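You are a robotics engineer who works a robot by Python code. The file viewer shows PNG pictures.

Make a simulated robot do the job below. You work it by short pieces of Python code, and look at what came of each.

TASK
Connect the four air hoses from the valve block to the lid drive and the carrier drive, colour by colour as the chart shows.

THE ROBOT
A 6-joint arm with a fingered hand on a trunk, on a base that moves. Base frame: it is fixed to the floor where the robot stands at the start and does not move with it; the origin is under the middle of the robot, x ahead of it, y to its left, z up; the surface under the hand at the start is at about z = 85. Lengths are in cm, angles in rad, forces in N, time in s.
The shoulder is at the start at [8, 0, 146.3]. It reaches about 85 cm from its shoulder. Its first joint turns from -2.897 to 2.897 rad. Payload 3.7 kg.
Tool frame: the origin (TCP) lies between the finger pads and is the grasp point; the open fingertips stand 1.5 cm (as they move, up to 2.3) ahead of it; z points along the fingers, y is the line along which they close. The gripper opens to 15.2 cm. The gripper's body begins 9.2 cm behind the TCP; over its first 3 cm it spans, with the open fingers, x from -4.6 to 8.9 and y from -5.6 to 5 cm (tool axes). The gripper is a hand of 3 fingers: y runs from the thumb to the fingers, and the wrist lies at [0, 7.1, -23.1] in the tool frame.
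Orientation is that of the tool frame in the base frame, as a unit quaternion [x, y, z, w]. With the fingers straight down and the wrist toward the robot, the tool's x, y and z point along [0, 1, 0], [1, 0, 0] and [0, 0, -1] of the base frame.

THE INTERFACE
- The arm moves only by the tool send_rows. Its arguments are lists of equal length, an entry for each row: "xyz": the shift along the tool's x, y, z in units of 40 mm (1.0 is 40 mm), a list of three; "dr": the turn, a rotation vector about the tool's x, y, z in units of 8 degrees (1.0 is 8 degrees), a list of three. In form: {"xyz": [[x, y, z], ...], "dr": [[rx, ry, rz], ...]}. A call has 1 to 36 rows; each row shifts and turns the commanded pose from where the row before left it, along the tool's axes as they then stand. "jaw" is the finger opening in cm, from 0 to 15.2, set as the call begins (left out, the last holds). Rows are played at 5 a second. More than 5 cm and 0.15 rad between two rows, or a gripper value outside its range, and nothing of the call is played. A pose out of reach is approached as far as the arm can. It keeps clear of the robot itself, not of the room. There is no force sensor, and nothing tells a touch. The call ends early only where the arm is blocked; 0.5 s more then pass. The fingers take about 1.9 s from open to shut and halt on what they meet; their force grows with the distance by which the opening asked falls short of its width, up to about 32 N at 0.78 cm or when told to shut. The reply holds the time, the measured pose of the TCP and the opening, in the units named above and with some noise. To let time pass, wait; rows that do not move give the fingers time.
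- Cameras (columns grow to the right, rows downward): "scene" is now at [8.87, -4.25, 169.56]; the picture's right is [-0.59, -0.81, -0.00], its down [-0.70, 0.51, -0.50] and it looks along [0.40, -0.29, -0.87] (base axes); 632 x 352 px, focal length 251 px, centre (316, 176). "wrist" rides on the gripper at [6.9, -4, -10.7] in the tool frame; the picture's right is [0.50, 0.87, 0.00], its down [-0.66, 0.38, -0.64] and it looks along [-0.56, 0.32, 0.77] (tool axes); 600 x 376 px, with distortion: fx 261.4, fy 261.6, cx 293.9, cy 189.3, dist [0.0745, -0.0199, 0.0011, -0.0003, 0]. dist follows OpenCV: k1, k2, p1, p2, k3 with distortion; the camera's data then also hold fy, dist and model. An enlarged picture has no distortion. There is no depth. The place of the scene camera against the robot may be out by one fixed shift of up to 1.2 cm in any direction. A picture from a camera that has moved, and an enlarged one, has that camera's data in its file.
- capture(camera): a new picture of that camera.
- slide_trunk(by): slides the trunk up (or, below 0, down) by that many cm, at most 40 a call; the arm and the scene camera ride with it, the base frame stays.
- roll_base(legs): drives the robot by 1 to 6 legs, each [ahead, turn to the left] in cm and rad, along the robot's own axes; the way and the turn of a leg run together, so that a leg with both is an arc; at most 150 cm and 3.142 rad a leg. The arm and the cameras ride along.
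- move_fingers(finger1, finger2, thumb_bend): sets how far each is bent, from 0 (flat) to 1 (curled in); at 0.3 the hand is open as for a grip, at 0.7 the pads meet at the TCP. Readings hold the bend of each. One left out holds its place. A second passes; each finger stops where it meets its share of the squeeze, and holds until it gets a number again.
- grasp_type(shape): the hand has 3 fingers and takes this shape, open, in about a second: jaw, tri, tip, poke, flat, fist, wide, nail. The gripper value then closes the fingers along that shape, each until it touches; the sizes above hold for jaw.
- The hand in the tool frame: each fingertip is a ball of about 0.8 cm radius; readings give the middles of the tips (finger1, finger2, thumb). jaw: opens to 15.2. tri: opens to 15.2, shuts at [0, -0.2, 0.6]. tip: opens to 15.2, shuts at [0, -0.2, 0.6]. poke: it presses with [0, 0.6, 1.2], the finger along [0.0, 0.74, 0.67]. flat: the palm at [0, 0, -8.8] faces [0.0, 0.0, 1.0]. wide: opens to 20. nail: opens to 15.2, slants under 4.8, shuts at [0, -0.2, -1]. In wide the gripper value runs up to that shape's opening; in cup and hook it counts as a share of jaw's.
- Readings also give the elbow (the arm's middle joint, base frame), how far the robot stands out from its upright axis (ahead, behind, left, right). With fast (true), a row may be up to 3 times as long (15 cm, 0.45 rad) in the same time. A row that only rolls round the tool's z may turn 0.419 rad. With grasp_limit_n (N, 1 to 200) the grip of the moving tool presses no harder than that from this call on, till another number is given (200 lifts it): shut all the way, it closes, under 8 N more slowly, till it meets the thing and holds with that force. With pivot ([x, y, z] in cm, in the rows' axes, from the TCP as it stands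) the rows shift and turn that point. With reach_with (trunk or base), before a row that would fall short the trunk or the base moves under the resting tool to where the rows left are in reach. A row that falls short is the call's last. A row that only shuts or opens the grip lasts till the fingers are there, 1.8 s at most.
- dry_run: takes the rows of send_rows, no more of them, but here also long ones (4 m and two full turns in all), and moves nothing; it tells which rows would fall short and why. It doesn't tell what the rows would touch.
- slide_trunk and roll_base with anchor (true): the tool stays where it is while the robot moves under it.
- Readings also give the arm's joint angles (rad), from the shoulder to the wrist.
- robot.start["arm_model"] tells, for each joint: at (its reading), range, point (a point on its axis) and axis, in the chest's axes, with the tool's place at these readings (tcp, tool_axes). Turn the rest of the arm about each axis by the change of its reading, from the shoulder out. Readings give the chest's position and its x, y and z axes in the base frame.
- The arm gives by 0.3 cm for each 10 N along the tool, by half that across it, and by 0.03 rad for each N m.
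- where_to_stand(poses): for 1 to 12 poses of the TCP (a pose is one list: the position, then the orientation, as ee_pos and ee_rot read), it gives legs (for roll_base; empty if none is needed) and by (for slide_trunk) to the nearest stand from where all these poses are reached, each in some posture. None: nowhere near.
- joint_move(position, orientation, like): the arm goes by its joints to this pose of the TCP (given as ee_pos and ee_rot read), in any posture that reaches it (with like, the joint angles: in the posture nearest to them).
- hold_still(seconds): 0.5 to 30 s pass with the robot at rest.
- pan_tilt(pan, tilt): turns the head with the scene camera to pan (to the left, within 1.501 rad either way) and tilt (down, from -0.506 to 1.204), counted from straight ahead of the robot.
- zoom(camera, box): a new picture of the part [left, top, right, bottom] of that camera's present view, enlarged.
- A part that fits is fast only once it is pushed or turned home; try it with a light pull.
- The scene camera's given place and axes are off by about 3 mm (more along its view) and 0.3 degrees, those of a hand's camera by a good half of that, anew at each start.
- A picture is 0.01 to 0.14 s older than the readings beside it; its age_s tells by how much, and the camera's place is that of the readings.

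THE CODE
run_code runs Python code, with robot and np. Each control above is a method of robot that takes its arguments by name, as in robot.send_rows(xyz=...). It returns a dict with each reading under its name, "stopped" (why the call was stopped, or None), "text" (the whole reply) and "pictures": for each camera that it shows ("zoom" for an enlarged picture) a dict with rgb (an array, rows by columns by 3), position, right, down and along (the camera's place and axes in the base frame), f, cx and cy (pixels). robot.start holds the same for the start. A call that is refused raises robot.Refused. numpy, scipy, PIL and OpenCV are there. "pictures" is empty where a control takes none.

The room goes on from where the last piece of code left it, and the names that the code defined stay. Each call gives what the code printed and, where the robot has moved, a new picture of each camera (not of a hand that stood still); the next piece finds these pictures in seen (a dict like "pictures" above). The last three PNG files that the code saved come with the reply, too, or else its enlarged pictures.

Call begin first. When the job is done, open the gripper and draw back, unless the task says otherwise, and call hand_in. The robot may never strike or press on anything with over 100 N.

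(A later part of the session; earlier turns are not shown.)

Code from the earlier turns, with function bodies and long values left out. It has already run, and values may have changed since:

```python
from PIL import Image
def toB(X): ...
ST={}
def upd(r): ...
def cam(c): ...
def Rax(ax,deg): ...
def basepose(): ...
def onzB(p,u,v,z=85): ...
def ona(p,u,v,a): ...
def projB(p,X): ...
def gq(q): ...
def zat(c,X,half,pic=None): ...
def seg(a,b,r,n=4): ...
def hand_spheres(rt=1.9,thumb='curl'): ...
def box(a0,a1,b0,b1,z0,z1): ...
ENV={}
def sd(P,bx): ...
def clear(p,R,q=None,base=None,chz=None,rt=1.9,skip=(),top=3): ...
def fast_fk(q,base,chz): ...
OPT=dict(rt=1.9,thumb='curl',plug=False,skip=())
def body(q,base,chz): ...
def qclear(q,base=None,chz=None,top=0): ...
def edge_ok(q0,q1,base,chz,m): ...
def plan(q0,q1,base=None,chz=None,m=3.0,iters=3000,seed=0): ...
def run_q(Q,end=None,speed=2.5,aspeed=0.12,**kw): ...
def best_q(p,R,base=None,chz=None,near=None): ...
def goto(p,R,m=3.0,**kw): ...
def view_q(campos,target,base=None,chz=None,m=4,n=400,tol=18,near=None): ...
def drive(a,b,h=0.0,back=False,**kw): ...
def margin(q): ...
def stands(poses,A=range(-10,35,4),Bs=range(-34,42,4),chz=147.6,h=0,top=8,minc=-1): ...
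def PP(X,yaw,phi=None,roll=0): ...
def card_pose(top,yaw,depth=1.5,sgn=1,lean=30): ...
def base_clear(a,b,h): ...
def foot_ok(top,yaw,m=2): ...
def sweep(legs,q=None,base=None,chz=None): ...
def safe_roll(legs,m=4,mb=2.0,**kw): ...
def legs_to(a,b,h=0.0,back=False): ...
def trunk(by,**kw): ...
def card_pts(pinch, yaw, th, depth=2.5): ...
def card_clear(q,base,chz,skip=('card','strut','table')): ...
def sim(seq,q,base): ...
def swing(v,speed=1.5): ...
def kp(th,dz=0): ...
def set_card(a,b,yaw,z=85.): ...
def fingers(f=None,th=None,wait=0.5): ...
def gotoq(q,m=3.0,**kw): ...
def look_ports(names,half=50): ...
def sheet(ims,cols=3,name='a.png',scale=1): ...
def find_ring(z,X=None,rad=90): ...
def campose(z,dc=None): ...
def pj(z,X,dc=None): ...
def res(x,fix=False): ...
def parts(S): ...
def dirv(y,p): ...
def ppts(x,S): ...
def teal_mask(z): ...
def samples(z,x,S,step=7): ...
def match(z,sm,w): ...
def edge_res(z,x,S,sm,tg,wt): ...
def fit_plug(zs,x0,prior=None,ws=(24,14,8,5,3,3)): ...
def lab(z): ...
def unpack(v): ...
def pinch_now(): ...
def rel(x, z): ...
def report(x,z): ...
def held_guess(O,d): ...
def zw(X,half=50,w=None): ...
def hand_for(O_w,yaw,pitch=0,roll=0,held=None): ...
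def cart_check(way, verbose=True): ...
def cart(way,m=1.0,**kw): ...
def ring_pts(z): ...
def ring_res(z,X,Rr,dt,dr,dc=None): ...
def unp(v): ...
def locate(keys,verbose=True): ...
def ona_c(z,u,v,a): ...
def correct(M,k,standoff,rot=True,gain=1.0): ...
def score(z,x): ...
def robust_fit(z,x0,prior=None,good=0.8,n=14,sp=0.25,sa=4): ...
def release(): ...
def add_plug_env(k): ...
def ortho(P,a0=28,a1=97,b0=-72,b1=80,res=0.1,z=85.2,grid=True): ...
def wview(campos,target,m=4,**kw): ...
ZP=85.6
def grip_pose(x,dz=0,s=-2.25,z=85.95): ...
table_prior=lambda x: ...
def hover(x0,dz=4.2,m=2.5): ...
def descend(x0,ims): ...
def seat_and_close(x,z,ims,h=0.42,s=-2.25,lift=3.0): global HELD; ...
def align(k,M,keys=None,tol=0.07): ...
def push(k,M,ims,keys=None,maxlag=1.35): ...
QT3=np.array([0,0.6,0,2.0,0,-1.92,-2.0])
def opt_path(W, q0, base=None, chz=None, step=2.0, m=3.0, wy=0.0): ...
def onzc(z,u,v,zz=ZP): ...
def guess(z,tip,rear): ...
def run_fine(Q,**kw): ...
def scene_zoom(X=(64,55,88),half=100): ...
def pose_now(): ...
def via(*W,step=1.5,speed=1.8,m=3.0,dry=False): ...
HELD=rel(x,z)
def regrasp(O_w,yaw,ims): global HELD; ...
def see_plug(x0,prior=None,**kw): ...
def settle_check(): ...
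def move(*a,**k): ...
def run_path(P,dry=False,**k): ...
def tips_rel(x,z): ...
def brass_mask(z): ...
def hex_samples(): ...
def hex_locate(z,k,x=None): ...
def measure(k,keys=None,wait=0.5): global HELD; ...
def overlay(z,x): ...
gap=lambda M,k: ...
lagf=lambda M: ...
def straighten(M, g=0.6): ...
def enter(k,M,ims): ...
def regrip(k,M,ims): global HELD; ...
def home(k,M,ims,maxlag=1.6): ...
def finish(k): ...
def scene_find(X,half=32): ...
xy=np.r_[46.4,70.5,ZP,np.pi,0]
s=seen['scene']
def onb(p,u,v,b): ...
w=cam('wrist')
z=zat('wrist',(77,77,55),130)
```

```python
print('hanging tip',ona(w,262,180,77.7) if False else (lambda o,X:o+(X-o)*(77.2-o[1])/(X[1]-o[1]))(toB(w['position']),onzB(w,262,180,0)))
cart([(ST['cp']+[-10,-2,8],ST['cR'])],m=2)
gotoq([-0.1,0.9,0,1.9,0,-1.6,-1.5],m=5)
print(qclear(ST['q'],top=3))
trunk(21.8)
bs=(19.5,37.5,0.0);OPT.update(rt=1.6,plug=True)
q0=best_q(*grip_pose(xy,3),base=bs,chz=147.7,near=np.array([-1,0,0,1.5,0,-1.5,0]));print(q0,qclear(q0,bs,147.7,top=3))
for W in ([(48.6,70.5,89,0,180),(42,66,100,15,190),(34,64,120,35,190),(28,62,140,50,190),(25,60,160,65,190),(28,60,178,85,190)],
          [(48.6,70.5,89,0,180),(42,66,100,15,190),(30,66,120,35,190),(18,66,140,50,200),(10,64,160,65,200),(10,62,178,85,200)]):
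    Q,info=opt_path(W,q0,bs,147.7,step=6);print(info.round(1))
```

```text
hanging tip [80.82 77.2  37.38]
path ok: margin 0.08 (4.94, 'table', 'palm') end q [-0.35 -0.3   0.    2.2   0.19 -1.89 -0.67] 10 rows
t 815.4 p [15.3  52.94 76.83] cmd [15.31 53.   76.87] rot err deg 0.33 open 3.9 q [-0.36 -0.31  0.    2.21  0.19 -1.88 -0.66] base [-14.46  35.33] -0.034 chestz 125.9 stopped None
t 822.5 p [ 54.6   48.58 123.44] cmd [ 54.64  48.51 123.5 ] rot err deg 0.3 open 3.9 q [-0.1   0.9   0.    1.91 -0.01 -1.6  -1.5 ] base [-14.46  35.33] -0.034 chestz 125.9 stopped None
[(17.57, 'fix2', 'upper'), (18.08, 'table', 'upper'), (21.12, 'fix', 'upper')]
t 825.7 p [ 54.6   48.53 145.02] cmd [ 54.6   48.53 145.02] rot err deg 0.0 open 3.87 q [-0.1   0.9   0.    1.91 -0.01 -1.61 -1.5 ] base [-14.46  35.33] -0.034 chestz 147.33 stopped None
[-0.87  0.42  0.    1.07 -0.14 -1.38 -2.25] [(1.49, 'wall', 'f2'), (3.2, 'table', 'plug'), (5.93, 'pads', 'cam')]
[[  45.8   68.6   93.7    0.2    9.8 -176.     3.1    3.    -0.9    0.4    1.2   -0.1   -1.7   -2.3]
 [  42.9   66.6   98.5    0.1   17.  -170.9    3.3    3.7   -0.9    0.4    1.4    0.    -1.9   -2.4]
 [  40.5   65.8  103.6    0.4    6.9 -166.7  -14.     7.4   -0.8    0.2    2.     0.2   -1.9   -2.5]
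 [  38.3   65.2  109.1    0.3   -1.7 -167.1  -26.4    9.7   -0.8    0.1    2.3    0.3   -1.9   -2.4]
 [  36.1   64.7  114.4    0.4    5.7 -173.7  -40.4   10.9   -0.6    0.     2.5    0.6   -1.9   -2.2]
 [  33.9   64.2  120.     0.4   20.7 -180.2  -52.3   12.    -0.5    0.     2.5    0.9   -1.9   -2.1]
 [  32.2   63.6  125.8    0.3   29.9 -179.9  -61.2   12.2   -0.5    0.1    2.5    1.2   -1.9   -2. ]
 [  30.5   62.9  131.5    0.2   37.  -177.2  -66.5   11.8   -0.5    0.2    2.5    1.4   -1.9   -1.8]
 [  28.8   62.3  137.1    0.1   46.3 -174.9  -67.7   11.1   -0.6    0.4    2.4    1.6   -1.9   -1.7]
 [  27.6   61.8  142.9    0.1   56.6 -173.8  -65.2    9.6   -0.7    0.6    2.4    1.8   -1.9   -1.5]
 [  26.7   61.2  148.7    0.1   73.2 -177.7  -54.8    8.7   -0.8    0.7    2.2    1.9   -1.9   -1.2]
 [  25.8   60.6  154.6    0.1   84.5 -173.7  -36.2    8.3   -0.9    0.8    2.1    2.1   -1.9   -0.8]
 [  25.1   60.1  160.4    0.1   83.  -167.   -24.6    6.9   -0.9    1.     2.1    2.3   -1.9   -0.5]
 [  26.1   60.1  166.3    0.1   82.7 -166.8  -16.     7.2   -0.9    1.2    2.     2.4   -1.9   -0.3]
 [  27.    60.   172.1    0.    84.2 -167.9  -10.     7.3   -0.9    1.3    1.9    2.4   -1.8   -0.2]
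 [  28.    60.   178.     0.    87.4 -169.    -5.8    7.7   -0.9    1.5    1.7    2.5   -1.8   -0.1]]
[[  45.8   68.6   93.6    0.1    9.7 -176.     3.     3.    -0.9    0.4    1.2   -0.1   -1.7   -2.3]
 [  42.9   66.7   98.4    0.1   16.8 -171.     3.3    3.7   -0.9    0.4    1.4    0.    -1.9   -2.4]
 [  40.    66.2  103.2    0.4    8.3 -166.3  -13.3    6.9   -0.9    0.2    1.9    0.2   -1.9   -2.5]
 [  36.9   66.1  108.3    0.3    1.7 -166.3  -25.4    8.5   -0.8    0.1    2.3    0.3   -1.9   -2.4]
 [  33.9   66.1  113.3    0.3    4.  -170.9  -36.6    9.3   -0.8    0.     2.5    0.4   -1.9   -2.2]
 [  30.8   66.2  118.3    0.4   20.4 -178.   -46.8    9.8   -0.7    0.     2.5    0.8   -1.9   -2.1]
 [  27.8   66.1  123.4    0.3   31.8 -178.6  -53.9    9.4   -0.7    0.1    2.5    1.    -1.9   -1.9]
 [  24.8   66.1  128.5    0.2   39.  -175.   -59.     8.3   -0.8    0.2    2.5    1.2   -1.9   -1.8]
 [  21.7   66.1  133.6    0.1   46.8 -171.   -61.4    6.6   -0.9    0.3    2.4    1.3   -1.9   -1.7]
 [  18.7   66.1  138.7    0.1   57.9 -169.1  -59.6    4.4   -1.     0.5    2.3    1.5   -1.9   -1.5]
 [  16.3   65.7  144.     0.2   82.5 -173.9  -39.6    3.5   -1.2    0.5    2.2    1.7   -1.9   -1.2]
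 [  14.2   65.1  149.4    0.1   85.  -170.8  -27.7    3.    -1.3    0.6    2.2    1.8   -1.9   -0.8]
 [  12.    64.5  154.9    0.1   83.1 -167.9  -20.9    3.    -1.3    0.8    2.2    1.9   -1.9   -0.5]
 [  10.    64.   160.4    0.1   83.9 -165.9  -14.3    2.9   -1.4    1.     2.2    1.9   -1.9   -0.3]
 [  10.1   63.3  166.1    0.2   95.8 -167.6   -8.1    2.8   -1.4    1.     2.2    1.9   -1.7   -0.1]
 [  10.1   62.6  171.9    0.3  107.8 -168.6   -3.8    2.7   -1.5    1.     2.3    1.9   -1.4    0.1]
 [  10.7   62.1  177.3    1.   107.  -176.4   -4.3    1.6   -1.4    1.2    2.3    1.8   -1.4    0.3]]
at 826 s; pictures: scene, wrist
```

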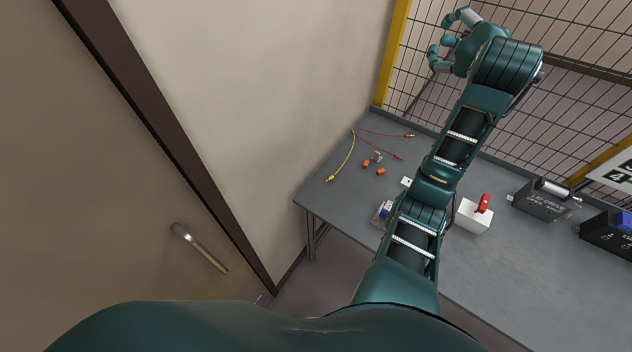

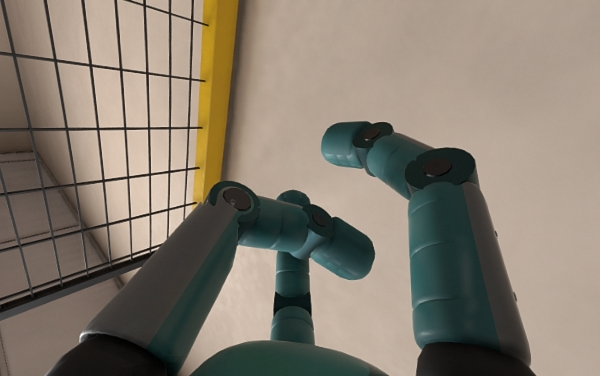

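```python
res_=[]
for bs in [(24,22,0),(20,26,0),(28,24,0),(24,28,0),(16,28,0),(28,20,0)]:
  for chz in (122,130):
    OPT.update(rt=2.6,plug=False)
    qs=[best_q(*grip_pose(xy,dz),base=bs,chz=chz,near=np.array([-1,0,0,1.5,0,-1.5,-2])) for dz in (0,4.2)]
    if any(q is None for q in qs): print(bs,chz,'no ik');continue
    c0=qclear(qs[0],bs,chz,top=4)
    OPT.update(rt=1.6,plug=True)
    W=[(48.6,70.5,90,0,180),(44,67,100,15,180),(41,66,115,35,175),(39,66,135,60,170)]
    Q,info=opt_path(W,qs[1],bs,chz,step=5)
    print(bs,chz,'margin %.2f'%min(map(margin,qs)),c0[1:],'base %.1f'%base_clear(*bs),'err %.1f roll %.0f clear %.1f'%(info[:,3].max(),np.abs(info[:,6]).max(),info[:,7].min()),'pitch',info[::2,4].round(0),'yaw',info[::2,5].round(0))
```

```text
(24, 22, 0) 122 no ik
(24, 22, 0) 130 margin 0.19 [(1.19, 'wall', 'f2'), (3.05, 'pads', 'cam'), (5.32, 'brk', 'cam')] base 13.9 err 1.1 roll 54 clear 2.9 pitch [ 9. 45. 68. 70. 83.] yaw [-174. -165. -170. -180. -193.]
(20, 26, 0) 122 no ik
(20, 26, 0) 130 margin 0.14 [(1.19, 'wall', 'f2'), (3.05, 'pads', 'cam'), (5.32, 'brk', 'cam')] base 15.8 err 1.4 roll 58 clear 3.0 pitch [ 9. 47. 60. 61. 81.] yaw [-170. -162. -173. -184. -200.]
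(28, 24, 0) 122 no ik
(28, 24, 0) 130 margin 0.05 [(1.19, 'wall', 'f2'), (3.05, 'pads', 'cam'), (5.32, 'brk', 'cam')] base 9.9 err 0.5 roll 46 clear 2.9 pitch [ 2. 16. 41. 68. 85.] yaw [-170. -168. -186. -199. -199.]
(24, 28, 0) 122 no ik
(24, 28, 0) 130 margin 0.01 [(1.19, 'wall', 'f2'), (3.05, 'pads', 'cam'), (5.32, 'brk', 'cam')] base 12.7 err 0.7 roll 53 clear 2.7 pitch [-2. 22. 42. 60. 86.] yaw [-167. -166. -184. -195. -202.]
(16, 28, 0) 122 no ik
(16, 28, 0) 130 margin 0.17 [(1.19, 'wall', 'f2'), (3.05, 'pads', 'cam'), (5.32, 'brk', 'cam')] base 15.5 err 1.5 roll 62 clear 2.9 pitch [10. 44. 55. 56. 70.] yaw [-172. -163. -174. -184. -198.]
(28, 20, 0) 122 no ik
(28, 20, 0) 130 margin 0.18 [(1.19, 'wall', 'f2'), (3.05, 'pads', 'cam'), (5.32, 'brk', 'cam')] base 9.9 err 0.9 roll 46 clear 2.9 pitch [ 8. 46. 67. 75. 85.] yaw [-174. -166. -168. -179. -189.]
at 826 s; pictures: none, as the robot has not moved
```

```python
for bs,chz in [((20,38,0),147.7),((24,35,0),147.7),((24,31,0),142),((22,28,0),134)]:
    OPT.update(rt=2.6,plug=False)
    qs=[best_q(*grip_pose(xy,dz),base=bs,chz=chz,near=np.array([-1,0,0,1.5,0,-1.5,-2])) for dz in (0,4.2)]
    if any(q is None for q in qs): print(bs,chz,'no ik');continue
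    OPT.update(rt=1.6,plug=True)
    W=[(48.6,70.5,90,0,180),(53,68,102,20,170),(63,66,116,50,140),(72,63,134,78,110),(77,56,155,85,95),(78,48,170,85,85),(76,38,176,88,75)]
    Q,info=opt_path(W,qs[1],bs,chz,step=6)
    print(bs,chz,'margin %.2f'%min(map(margin,qs)),'base %.1f'%base_clear(*bs),'err %.1f roll %.0f clear %.1f'%(info[:,3].max(),np.abs(info[:,6]).max(),info[:,7].min()));print(info[::2].round(1))
```

```text
(20, 38, 0) 147.7 margin 0.50 base 4.8 err 0.3 roll 20 clear 2.9
[[  50.6   69.3   95.1    0.1    6.4 -184.5   -1.6    2.9   -0.8    0.4    1.3   -0.1   -1.6   -2.3]
 [  55.4   67.6  105.1    0.2   16.6 -191.3   -5.2    5.4   -0.6    0.5    1.4    0.1   -1.9   -2.3]
 [  62.    66.3  114.2    0.3   40.9 -212.5  -19.9    9.    -0.3    0.7    1.2    0.6   -1.9   -2.2]
 [  67.3   64.7  124.2    0.2   68.5 -234.   -18.9    8.9   -0.1    0.8    1.     1.1   -1.9   -2. ]
 [  72.2   62.9  134.3    0.1   84.  -245.4  -13.3    6.6   -0.1    0.9    0.9    1.3   -1.9   -1.7]
 [  74.7   59.4  144.9    0.1   90.6 -251.2  -13.     5.9    0.     1.     1.     1.5   -1.9   -1.4]
 [  77.1   55.8  155.4    0.1   90.6 -256.7  -10.3    5.9    0.1    1.2    1.1    1.6   -1.9   -1.2]
 [  77.7   50.4  165.4    0.1   89.1 -264.4   -8.9    8.6    0.2    1.3    1.1    1.6   -1.9   -0.9]
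 [  77.    42.8  173.1    0.1   88.4   85.7   -7.4   11.4    0.4    1.5    1.1    1.7   -1.9   -0.7]]
(24, 35, 0) 147.7 margin 0.49 base 6.0 err 0.3 roll 22 clear 2.9
[[  50.5   69.3   95.1    0.1    6.4 -184.3   -1.7    2.9   -0.9    0.4    1.3   -0.1   -1.7   -2.2]
 [  55.4   67.6  105.1    0.2   16.5 -191.2   -7.8    5.6   -0.7    0.5    1.5    0.2   -1.9   -2.2]
 [  62.    66.3  114.2    0.2   39.1 -214.9  -22.2    9.2   -0.4    0.5    1.5    0.6   -1.9   -2. ]
 [  67.2   64.7  124.2    0.1   66.6 -236.8  -18.4   10.2   -0.2    0.6    1.3    1.1   -1.9   -1.7]
 [  72.1   62.9  134.3    0.1   81.2 -246.3  -10.9    7.2   -0.1    0.7    1.3    1.3   -1.9   -1.4]
 [  74.7   59.4  144.9    0.1   87.  -251.3  -10.1    6.4   -0.     0.9    1.4    1.5   -1.9   -1.2]
 [  77.1   55.8  155.4    0.1   88.1 -257.4   -8.7    6.5    0.     1.     1.4    1.6   -1.9   -0.9]
 [  77.7   50.4  165.4    0.    88.1 -265.1   -8.2    9.     0.2    1.2    1.4    1.6   -1.9   -0.7]
 [  77.    42.8  173.1    0.    87.7   85.1   -7.1   11.4    0.4    1.4    1.4    1.7   -1.9   -0.5]]
(24, 31, 0) 142 margin 0.35 base 9.8 err 0.3 roll 26 clear 2.9
[[  50.5   69.3   95.2    0.1    6.2 -183.7   -1.8    2.9   -0.9    0.5    1.4   -0.1   -1.8   -2.1]
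 [  55.4   67.7  105.     0.3   15.2 -189.2  -18.5    6.5   -0.7    0.5    1.6    0.3   -1.9   -2.2]
 [  62.    66.3  114.3    0.2   43.1 -216.9  -26.     9.5   -0.4    0.6    1.5    0.7   -1.9   -1.9]
 [  67.2   64.7  124.2    0.1   69.1 -236.   -17.7    9.6   -0.3    0.7    1.3    1.1   -1.9   -1.6]
 [  72.1   62.9  134.4    0.1   80.5 -244.1   -9.8    6.5   -0.2    0.8    1.3    1.3   -1.9   -1.3]
 [  74.6   59.4  144.9    0.1   84.6 -249.4   -9.     5.8   -0.1    1.     1.3    1.5   -1.9   -1. ]
 [  77.1   55.8  155.4    0.    86.5 -257.1   -7.8    6.5   -0.     1.2    1.3    1.5   -1.9   -0.8]
 [  77.7   50.5  165.4    0.    87.4 -265.6   -7.2    9.4    0.1    1.4    1.3    1.6   -1.9   -0.6]
 [  77.    42.8  173.1    0.    87.5   84.5   -6.5   11.5    0.3    1.5    1.3    1.6   -1.9   -0.4]]
(22, 28, 0) 134 margin 0.17 base 13.3 err 0.4 roll 34 clear 3.0
[[  50.6   69.4   95.1    0.1    5.3 -180.1   -4.     3.    -1.     0.7    1.4   -0.1   -1.9   -2.2]
 [  55.4   67.7  105.     0.3   13.  -188.5  -30.6    7.4   -0.7    0.6    1.7    0.4   -1.9   -2.1]
 [  61.9   66.3  114.3    0.2   47.4 -219.2  -30.     9.7   -0.4    0.8    1.5    0.8   -1.9   -1.8]
 [  67.2   64.7  124.3    0.1   71.5 -235.7  -17.5    9.1   -0.3    0.9    1.2    1.2   -1.9   -1.5]
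 [  72.1   62.9  134.4    0.1   79.9 -243.2   -8.8    6.2   -0.2    1.1    1.1    1.3   -1.9   -1.2]
 [  74.6   59.4  144.9    0.    82.6 -249.3   -7.5    6.    -0.2    1.2    1.1    1.4   -1.9   -1. ]
 [  77.1   55.8  155.4    0.    84.8 -258.3   -5.9    7.2   -0.1    1.4    1.1    1.5   -1.9   -0.8]
 [  77.7   50.4  165.4    0.    86.5 -267.5   -5.1   10.     0.     1.6    1.     1.5   -1.8   -0.6]
 [  77.    42.8  173.1    0.    87.4   82.5   -4.6   11.7    0.2    1.8    1.     1.5   -1.8   -0.5]]
at 826 s; pictures: none, as the robot has not moved
```

```python
OPT.update(rt=2.6,plug=False)
gotoq(QT3,m=6)
safe_roll([[0,0.035],[38,0]])
z=scene_find((47,70,ZP));print(basepose())
```

```text
t 828.7 p [ 43.29  41.74 122.18] cmd [ 43.45  41.95 122.04] rot err deg 0.22 open 3.91 q [ 0.    0.6   0.    2.    0.   -1.93 -2.  ] base [-14.46  35.33] -0.034 chestz 147.34 stopped None
sweep ((10.54, 'fence', 'th'), 5.8, array([23.6 , 35.38,  0.  ]))
t 832.1 p [ 80.29  44.43 122.23] cmd [ 80.29  44.43 122.23] rot err deg 0.0 open 3.91 q [ 0.    0.6   0.    2.    0.   -1.93 -2.  ] base [22.68 35.31] 0.006 chestz 147.42 stopped None
chest ((np.float64(22.870397275978235), np.float64(35.4506491962972), np.float64(0.00826676974815388)), np.float64(147.42)) stands out [59.9, 26.8, 30.4, 30.4]
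((np.float64(22.870397275978235), np.float64(35.4506491962972), np.float64(0.00826676974815388)), np.float64(147.42))
at 832 s; pictures: scene, wrist, a.png
```

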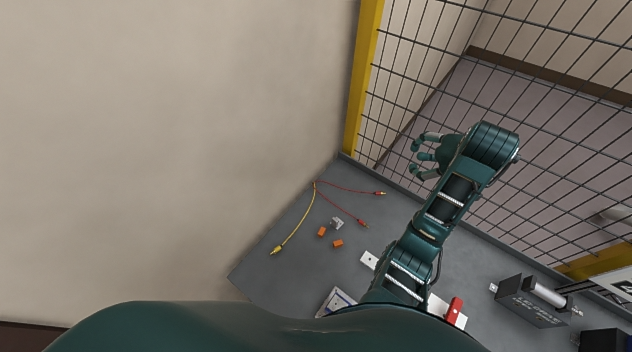

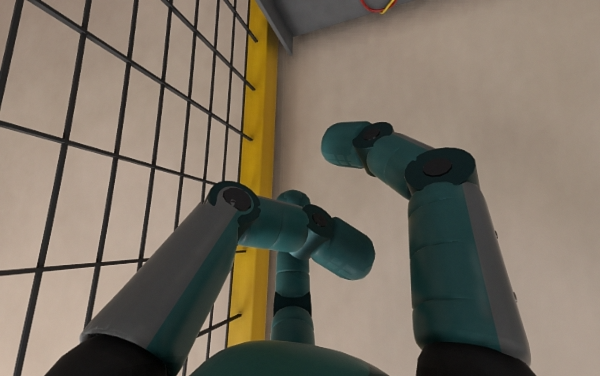

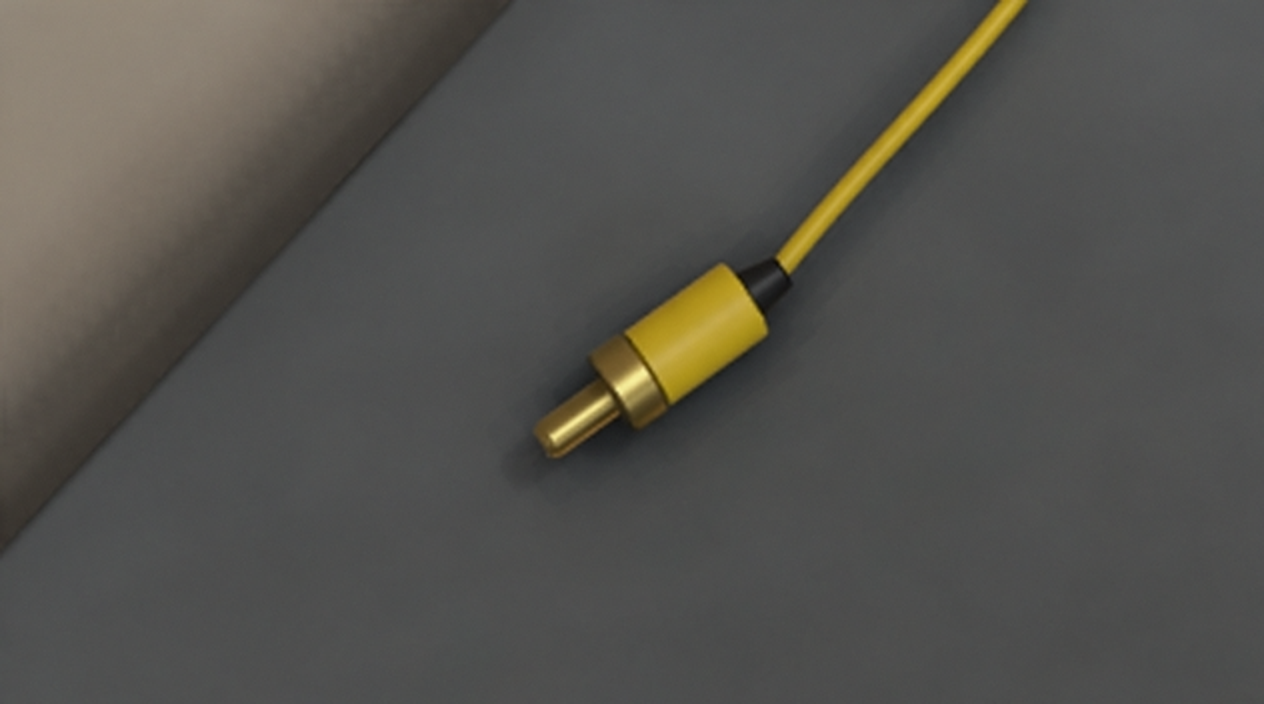

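```python
x0=guess(z,(543/2,442/2),(785/2,270/2));print(x0,np.degrees(x0[3]))
for uv in [(0,555),(515,0)]: print('edge',onzc(z,uv[0]/2,uv[1]/2,84.85))
for dz in (4.2,0):
    q=best_q(*grip_pose(x0,dz));print(q,margin(q),qclear(q,top=4))
```

```text
len 5.030861429043929
[46.44 69.86 85.6   2.89  0.02] 165.38857503827978
edge [37.99 76.56 84.85]
edge [50.86 76.61 84.85]
[-0.92  0.31  0.    1.31 -0.16 -1.55 -1.96] 0.41538061969915563 [(2.77, 'wall', 'f2'), (4.67, 'table', 'f1'), (7.02, 'pads', 'th'), (9.37, 'brk', 'cam')]
[-0.92  0.34  0.    1.1  -0.16 -1.38 -1.93] 0.5887896980930394 [(0.47, 'table', 'f1'), (2.77, 'wall', 'f2'), (3.88, 'pads', 'cam'), (7.41, 'brk', 'cam')]
at 832 s; pictures: none, as the robot has not moved
```

```python
print(ST['r']['bend'])
OPT.update(rt=2.6,plug=False,thumb='curl')
q=best_q(*grip_pose(x0,4.2));q2=best_q(grip_pose(x0,9)[0]+[0,-5,0],grip_pose(x0,9)[1])
gotoq(q2,m=5,quiet=True);cart([grip_pose(x0,4.2)],m=2)
upd(robot.hold_still(seconds=0.5))
ims=[];x,z=descend(x0,ims);sheet(ims,2);print(qclear(ST['q'],top=3))
```

```text
[0.61, 0.61, 1.0]
path ok: margin 0.24 (2.77, 'wall', 'f2') end q [-0.92  0.31  0.    1.31 -0.16 -1.55 -1.96] 6 rows
t 838.0 p [49.65 69.15 90.3 ] cmd [49.62 69.03 90.24] rot err deg 0.19 open 3.91 q [-0.92  0.31  0.    1.31 -0.16 -1.55 -1.96] base [22.68 35.31] 0.006 chestz 147.47 stopped None
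fit med 0.26 score 0.95 plug [46.34 69.55 85.65] yaw,pitch [165.69   0.78] | grip at s=-2.12 axis off (tool) [-0.05 -2.17  3.91] lean 29.0 side 0.2
path ok: margin 0.44 (2.92, 'wall', 'f2') end q [-0.92  0.31  0.    1.25 -0.16 -1.49 -1.96] 3 rows
t 839.7 p [49.46 68.71 88.71] cmd [49.52 68.74 88.54] rot err deg 0.41 open 3.89 q [-0.92  0.31  0.    1.25 -0.16 -1.5  -1.95] base [22.68 35.31] 0.006 chestz 147.28 stopped None
fit med 0.41 score 0.91 plug [46.41 69.61 85.71] yaw,pitch [165.57   1.04] | grip at s=-2.09 axis off (tool) [-0.3  -0.49  0.89] lean 28.8 side 0.1
[(1.07, 'table', 'f2'), (3.21, 'wall', 'f2'), (4.48, 'pads', 'cam')]
at 841 s; pictures: scene, wrist, a.png
```

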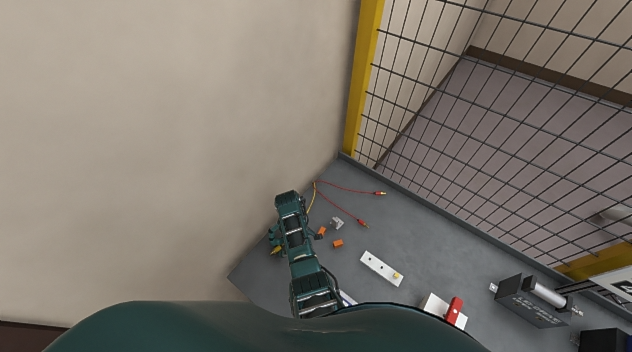

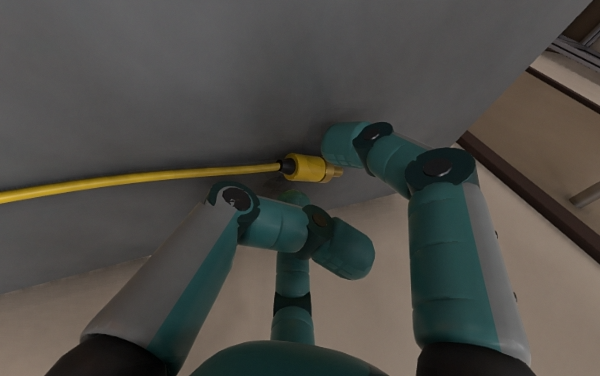

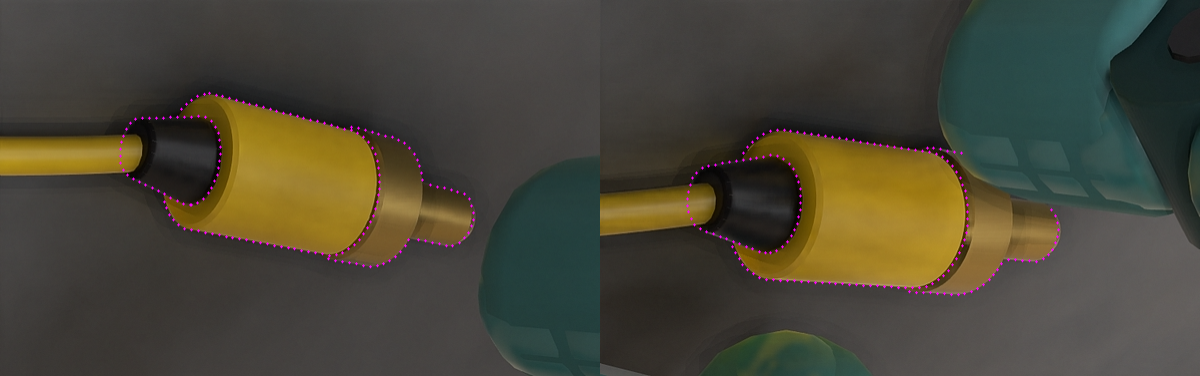

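```python
ims=[];x,z=seat_and_close(x,z,ims,h=0.3,lift=1.8);sheet(ims,2)
```

```text
fit med 0.47 score 0.90 plug [46.39 69.6  85.71] yaw,pitch [165.71   1.21] | grip at s=-2.16 axis off (tool) [-0.04 -0.14  0.26] lean 28.8 side 0.2
bend [0.65, 0.67, 1.0] [[1.79, 1.0, 0.58], [-1.38, 0.82, 0.38], [0.01, 3.06, -3.98]]
bend [0.67, 0.66, 1.0] [[1.12, 0.55, 0.53], [-1.4, 0.8, 0.71], [0.01, 3.06, -3.98]]
fit med 0.45 score 0.81 plug [46.46 69.47 85.78] yaw,pitch [171.69   1.66] | grip at s=-1.99 axis off (tool) [-0.17 -0.28  0.55] lean 28.5 side 5.6
fit med 0.47 score 0.87 plug [46.43 69.4  87.04] yaw,pitch [172.02   1.55] | grip at s=-2.01 axis off (tool) [-0.26 -0.32  0.65] lean 28.3 side 6.0
[[1.15, 0.59, 0.72], [-1.4, 0.8, 0.71], [0.01, 3.06, -3.98]]
at 851 s; pictures: scene, wrist, a.png
```

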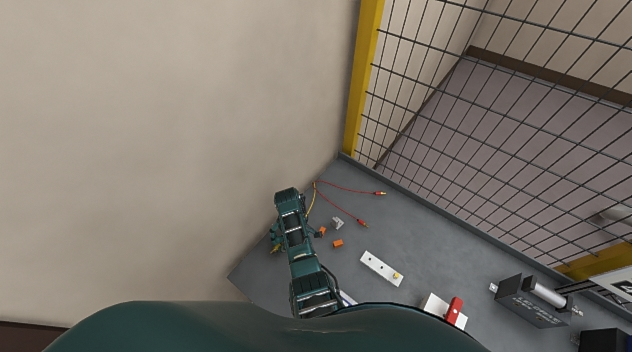

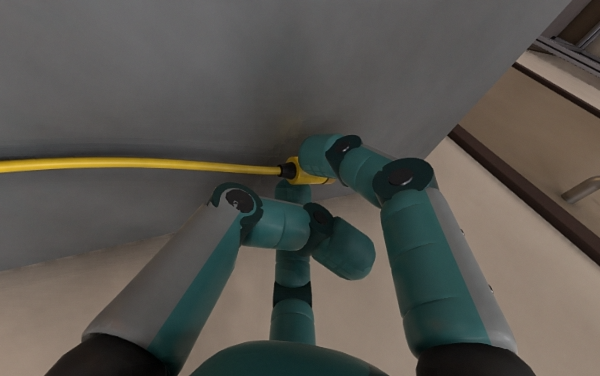

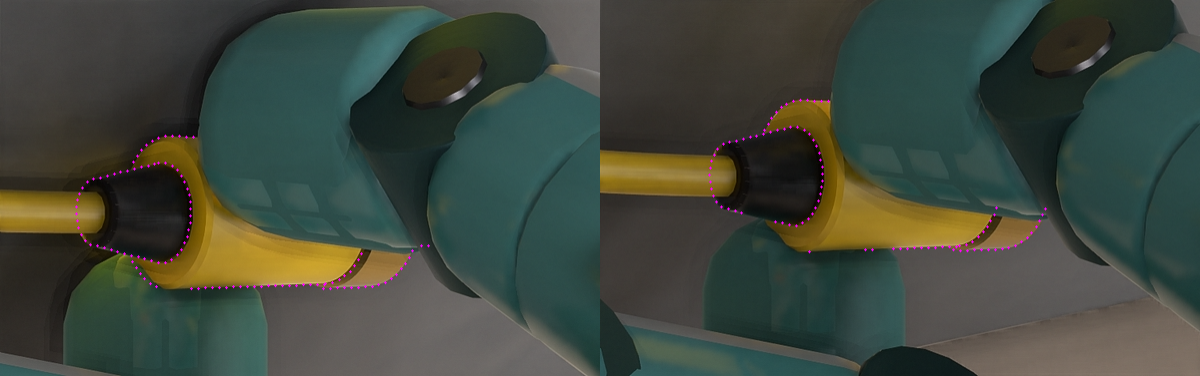

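```python
def chk(X=(75,66,88),half=70,name='a.png'):
    global HELD
    z=scene_zoom(X,half);Image.fromarray(z['rgb']).resize((1264,704),Image.LANCZOS).save(name)
    x,zz=see_plug(held_guess(*HELD));HELD=rel(x,zz)
print(pose_now())
via((49,68.5,92,4,166),(53,67.5,102,20,165),(63,66,116,50,140),speed=1.5)
chk()
```

```text
(np.float64(48.72865254604617), np.float64(69.24711157185395), np.float64(87.67659572441802), np.float64(1.9999999999999964), np.float64(-194.31201220883287))
via: err 0.2 clear 3.4 roll 14 end [  63.1   66.1  115.9    0.2   61.2 -223.7  -12.8    9.8   -0.3    0.7    1.     0.9   -1.9   -2. ]
fit med 0.48 score 0.88 plug [ 61.53  66.78 117.3 ] yaw,pitch [171.21  55.78] | grip at s=-2.02 axis off (tool) [-0.29 -0.32  0.71] lean 26.8 side 7.4
at 860 s; pictures: scene, wrist, a.png
```

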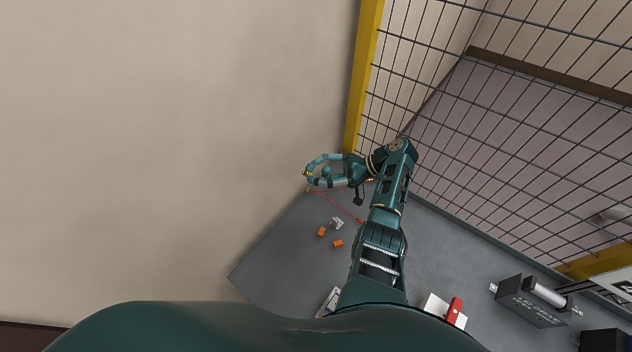

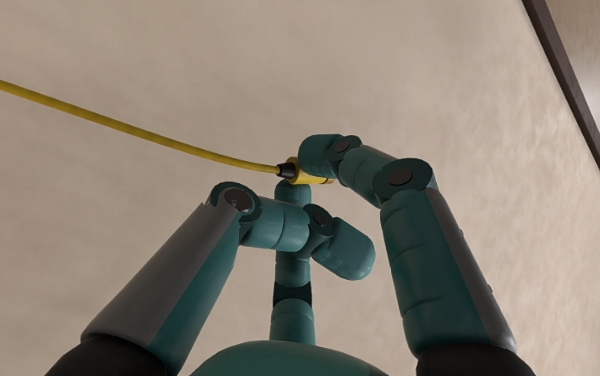

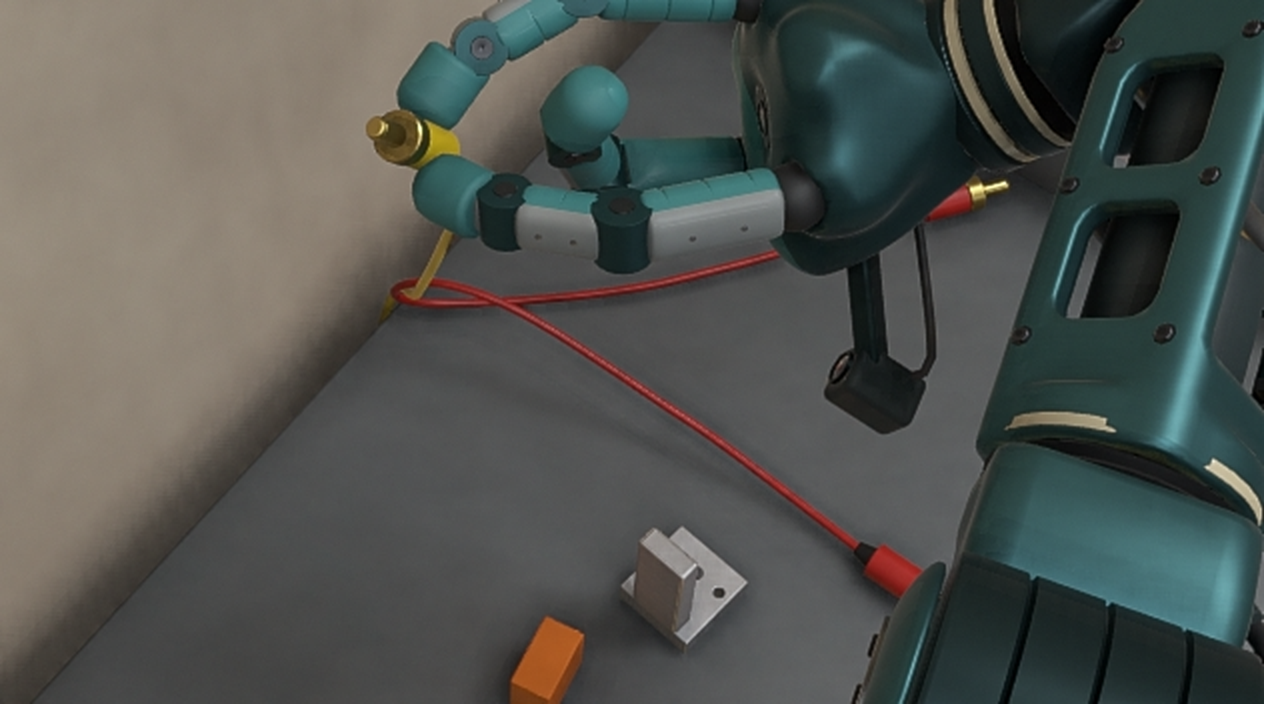

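```python
via((72,63,134,78,112),(77,58,150,85,98),speed=1.8)
chk((76,70,88),55)
```

```text
via: err 0.1 clear 7.8 roll 10 end [  77.    58.   150.     0.    85.7 -259.4   -2.2    7.9    0.     0.9    1.4    1.5   -1.9   -0.9]
fit med 0.20 score 0.78 plug [ 76.49  58.66 152.19] yaw,pitch [173.45  79.65] | grip at s=-2.01 axis off (tool) [-0.3  -0.33  0.74] lean 26.9 side 7.6
at 871 s; pictures: scene, wrist, a.png
```

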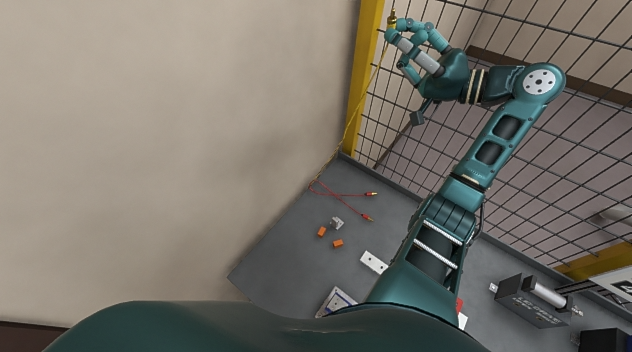

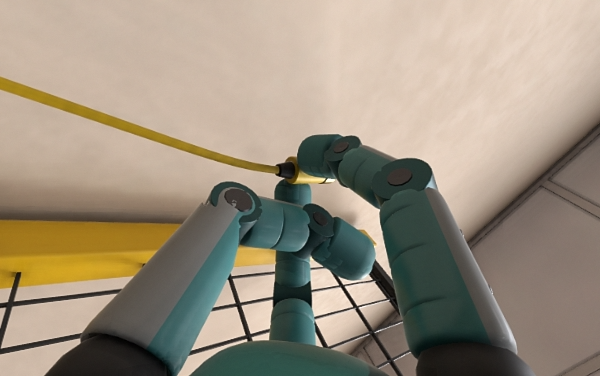

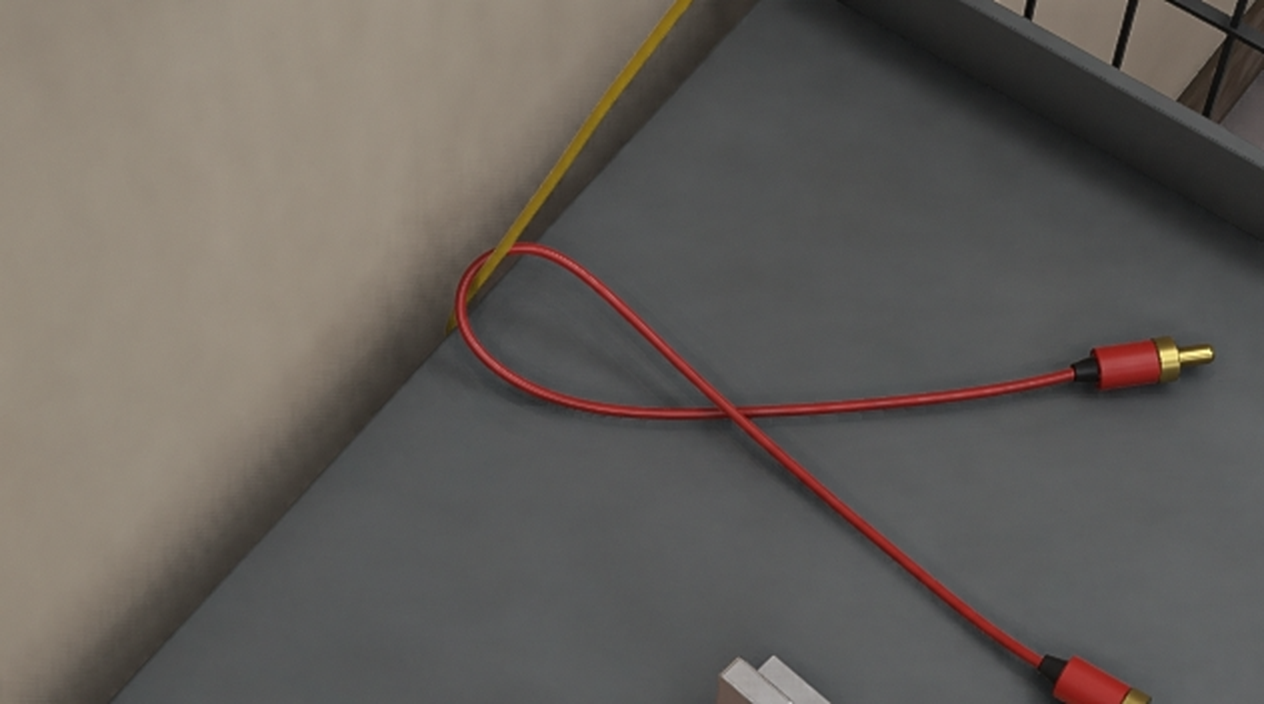

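```python
ims=[]
for zz in (154,157,160):
    via((77,60,zz,86,98),speed=1.0)
    z=scene_zoom((76,72,88),45);ims.append(z['rgb'])
x,zw_=see_plug(held_guess(*HELD));HELD=rel(x,zw_)
sheet(ims,2)
```

```text
via: err 0.0 clear 7.8 roll 2 end [  77.    60.   154.     0.    86.5 -259.4   -1.7    7.9   -0.     1.     1.4    1.5   -1.9   -0.8]
via: err 0.0 clear 7.9 roll 2 end [  77.    60.   157.     0.    86.7 -260.    -1.6    8.2   -0.     1.1    1.4    1.5   -1.9   -0.7]
via: err 0.0 clear 8.2 roll 1 end [  77.    60.   160.     0.    86.9 -260.6   -1.4    8.5   -0.     1.1    1.4    1.5   -1.9   -0.7]
fit med 0.14 score 0.80 plug [ 76.72  60.68 162.16] yaw,pitch [177.68  80.69] | grip at s=-2.01 axis off (tool) [-0.31 -0.34  0.75] lean 27.1 side 7.6
at 881 s; pictures: scene, wrist, a.png
```

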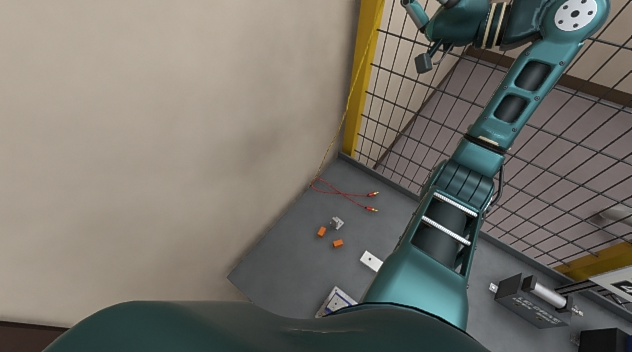

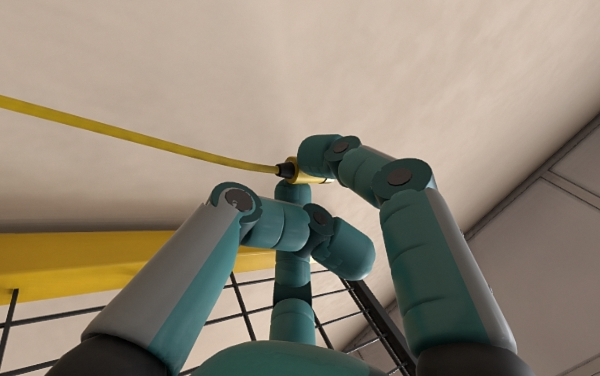

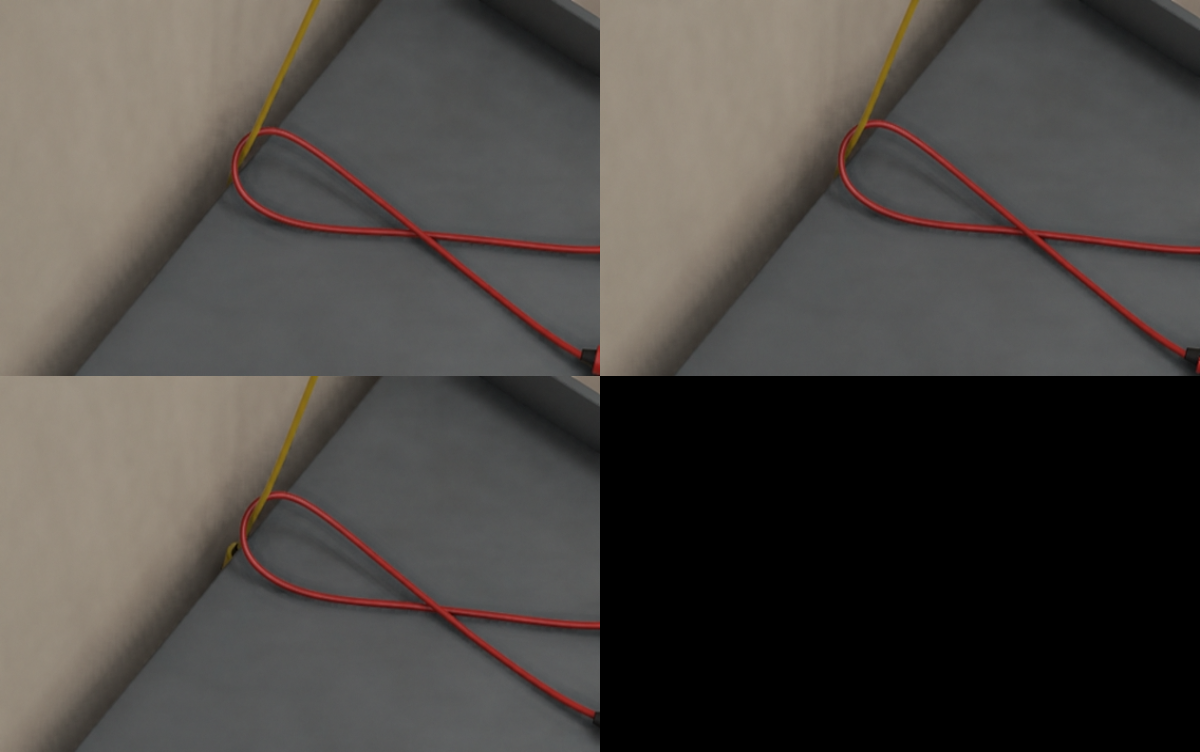

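```python
ims=[]
for b_,zz in ((66,163),(68,166),(68,169),(68,173)):
    via((76.5,b_,zz,86,98),speed=1.0)
    z=scene_zoom((76,70,90),50);ims.append(z['rgb'])
x,zw_=see_plug(held_guess(*HELD));HELD=rel(x,zw_)
sheet(ims,2)
```

```text
via: err 0.0 clear 8.3 roll 1 end [  76.5   66.   163.     0.    86.6 -260.2   -0.3    8.9   -0.1    1.2    1.4    1.5   -1.8   -0.6]
via: err 0.0 clear 8.9 roll 0 end [  76.5   68.   166.     0.    86.9 -261.2   -0.3    8.9   -0.2    1.3    1.3    1.4   -1.8   -0.6]
via: err 0.0 clear 8.9 roll 1 end [  76.5   68.   169.     0.    87.4 -262.    -0.6    8.9   -0.2    1.3    1.3    1.4   -1.8   -0.5]
via: err 0.0 clear 8.9 roll 0 end [  76.5   68.   173.     0.    87.9 -262.8   -0.4    9.    -0.2    1.4    1.2    1.4   -1.8   -0.5]
fit med 0.17 score 0.78 plug [ 76.35  68.74 175.01] yaw,pitch [174.81  81.65] | grip at s=-2.01 axis off (tool) [-0.32 -0.35  0.76] lean 27.6 side 7.6
at 891 s; pictures: scene, wrist, a.png
```

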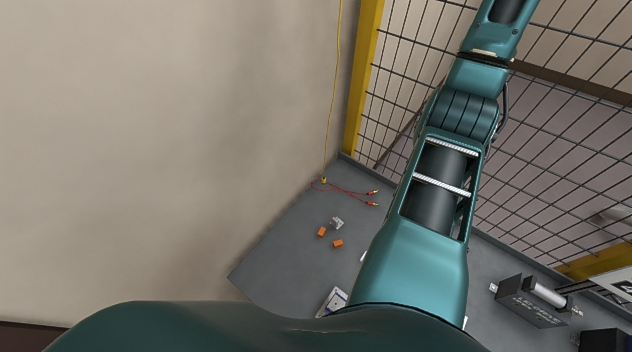

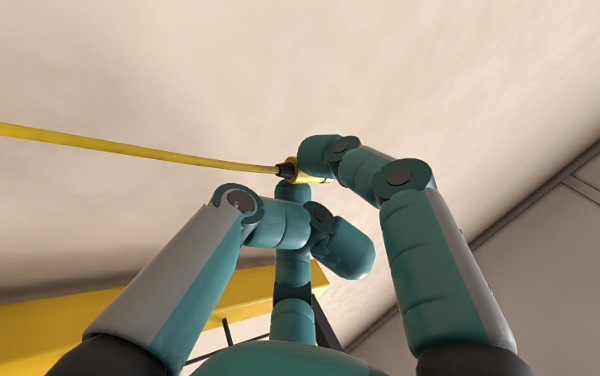

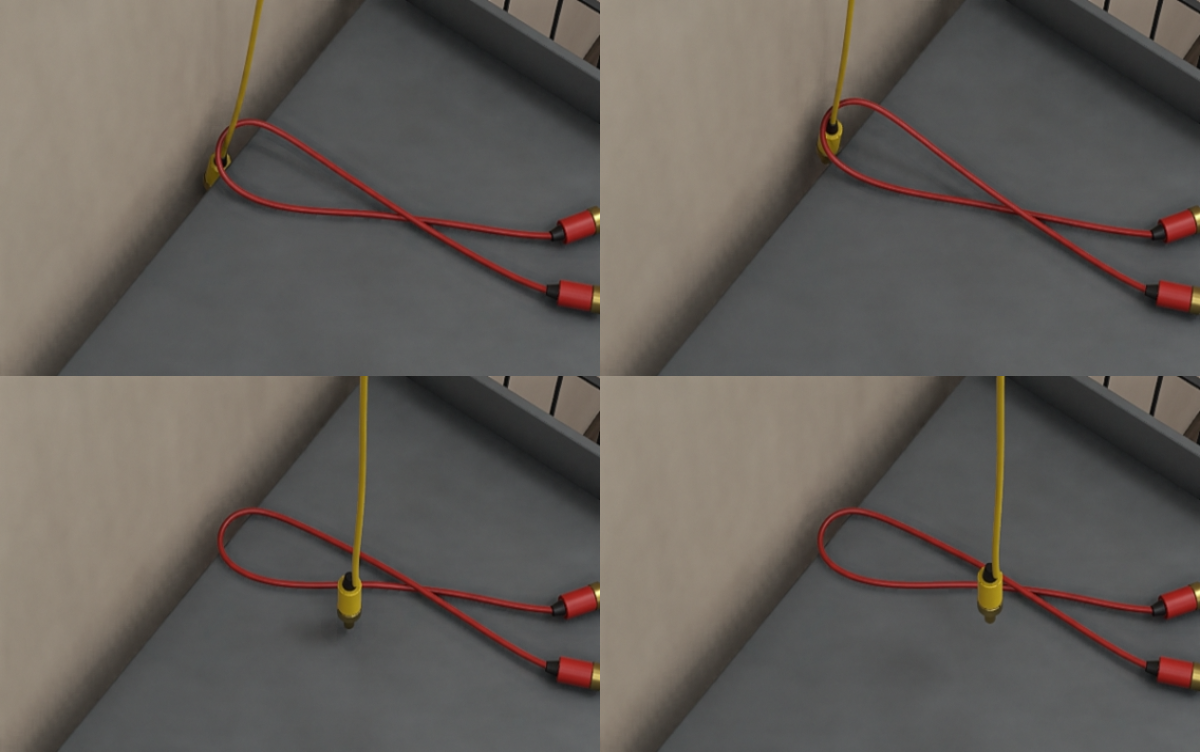

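```python
bs,chz=basepose();np.set_printoptions(linewidth=200)
p0=list(pose_now());print(p0)
for W in ([p0,(78,45,174,88,50),(80,18,174,88,-20),(80,18,166,88,-40),(81,29,155,88,-45),(78,37,147,88,-50),(72.5,35,141,85,-60),(72,18,124,70,-90),(70,4,109,45,-100),(63,-10,93,10,-105)],):
    W=[list(w) for w in W];W[0][4]=(W[0][4]+180)%360-180
    Q,info=opt_path(W,ST['q'],step=7);print(info.round(1))
```

```text
[np.float64(76.49503249629262), np.float64(67.99827334381276), np.float64(172.99335260064467), np.float64(87.86497112778798), np.float64(-262.7666194729445)]
[[  77.    61.   173.3    0.1   86.8 -268.9   -4.5   10.9   -0.     1.4    1.3    1.4   -1.8   -0.5]
 [  77.5   54.1  173.6    0.1   86.4   81.8   -6.8   11.3    0.1    1.4    1.5    1.5   -1.8   -0.4]
 [  77.9   47.1  173.9    0.1   86.8   70.    -7.8   12.2    0.3    1.4    1.6    1.4   -1.8   -0.3]
 [  78.4   40.1  174.     0.1   87.6   55.8   -7.7   12.9    0.4    1.3    1.8    1.4   -1.8   -0.2]
 [  78.9   33.1  174.     0.1   88.7   40.2   -6.8   13.3    0.6    1.3    1.9    1.2   -1.8   -0. ]
 [  79.4   26.1  174.     0.    89.5   24.4   -4.8   13.2    0.6    1.3    2.     1.1   -1.9    0. ]
 [  79.9   19.1  174.     0.1   89.3    9.3   -2.    13.     0.7    1.3    2.     0.9   -1.9    0.1]
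 [  80.    17.9  168.2    0.1   90.2    1.2   -0.4   13.1    0.6    1.1    2.2    0.7   -1.9    0.1]
 [  80.3   21.3  162.6    0.1   90.5   -1.9    0.4   12.8    0.5    0.9    2.4    0.5   -1.9    0.1]
 [  80.8   26.2  157.7    0.1   88.8   -2.9    1.2   12.3    0.3    0.8    2.5    0.3   -1.9    0.1]
 [  80.9   31.   152.9    0.8   93.7    0.7   -1.8   12.2    0.2    0.5    2.5    0.2   -1.6   -0.1]
 [  78.9   35.8  148.1    0.5  100.6   -3.    -5.3   14.2   -0.     0.3    2.5   -0.1   -1.2   -0.1]
 [  74.7   35.6  143.1    0.3  104.7  -10.8  -10.5   15.4   -0.1   -0.     2.5   -0.3   -0.9    0. ]
 [  72.5   32.   138.1    0.2  100.2  -18.1  -12.5   17.4   -0.1   -0.2    2.5   -0.5   -0.9    0.2]
 [  72.3   27.   133.2    0.1   91.4  -26.1  -10.2   17.7   -0.    -0.2    2.4   -0.6   -1.     0.3]
 [  72.1   22.1  128.2    0.1   82.7  -36.3   -6.8   17.    -0.    -0.2    2.3   -0.7   -1.2    0.5]
 [  71.9   17.2  123.3    0.1   74.3  -49.6   -3.7   15.    -0.    -0.1    2.2   -0.8   -1.4    0.7]
 [  71.2   12.5  118.2    0.1   65.5  -63.6   -2.    11.     0.1    0.1    2.    -0.8   -1.5    0.8]
 [  70.5    7.8  113.1    0.1   56.9  -75.9   -1.7    7.4    0.2    0.2    1.8   -0.7   -1.6    1. ]
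 [  69.5    3.1  108.     0.1   48.4  -85.3   -1.7    4.5    0.3    0.3    1.6   -0.6   -1.6    1.1]
 [  67.3   -1.2  103.     0.1   39.9  -92.6   -1.6    4.     0.4    0.4    1.4   -0.5   -1.6    1.1]
 [  65.1   -5.5   98.1    0.2   32.3  -95.    -1.7    3.     0.6    0.4    1.2   -0.3   -1.5    1.1]
 [  62.8   -9.9   93.1    0.3   23.1  -96.8    1.4    3.     0.8    0.5    0.9   -0.1   -1.3    1. ]]
at 891 s; pictures: none, as the robot has not moved
```

```python
via((78,45,174,88,60),(80.5,17,174,88,5),speed=1.7)
upd(robot.pan_tilt(pan=-0.25,tilt=0.95))
via((80.5,17,168.5,88,0),(81,23,164,88,-5),(81.5,29,158,88,-10),speed=1.5)
chk((78,24,88),70)
```

```text
via: err 0.0 clear 10.1 roll 3 end [ 80.5  17.  174.    0.   87.2   8.9   0.9  12.4   0.7   1.3   1.9   0.9  -1.9   0.1]
via: err 0.0 clear 11.5 roll 1 end [ 81.5  29.  158.    0.   88.6   1.    0.5  11.5   0.3   0.8   2.4   0.3  -1.9   0. ]
fit med 0.46 score 0.83 plug [ 82.27  29.03 160.21] yaw,pitch [87.29 82.76] | grip at s=-1.96 axis off (tool) [-0.29 -0.37  0.81] lean 27.2 side 8.0
at 909 s; pictures: scene, wrist, a.png
```

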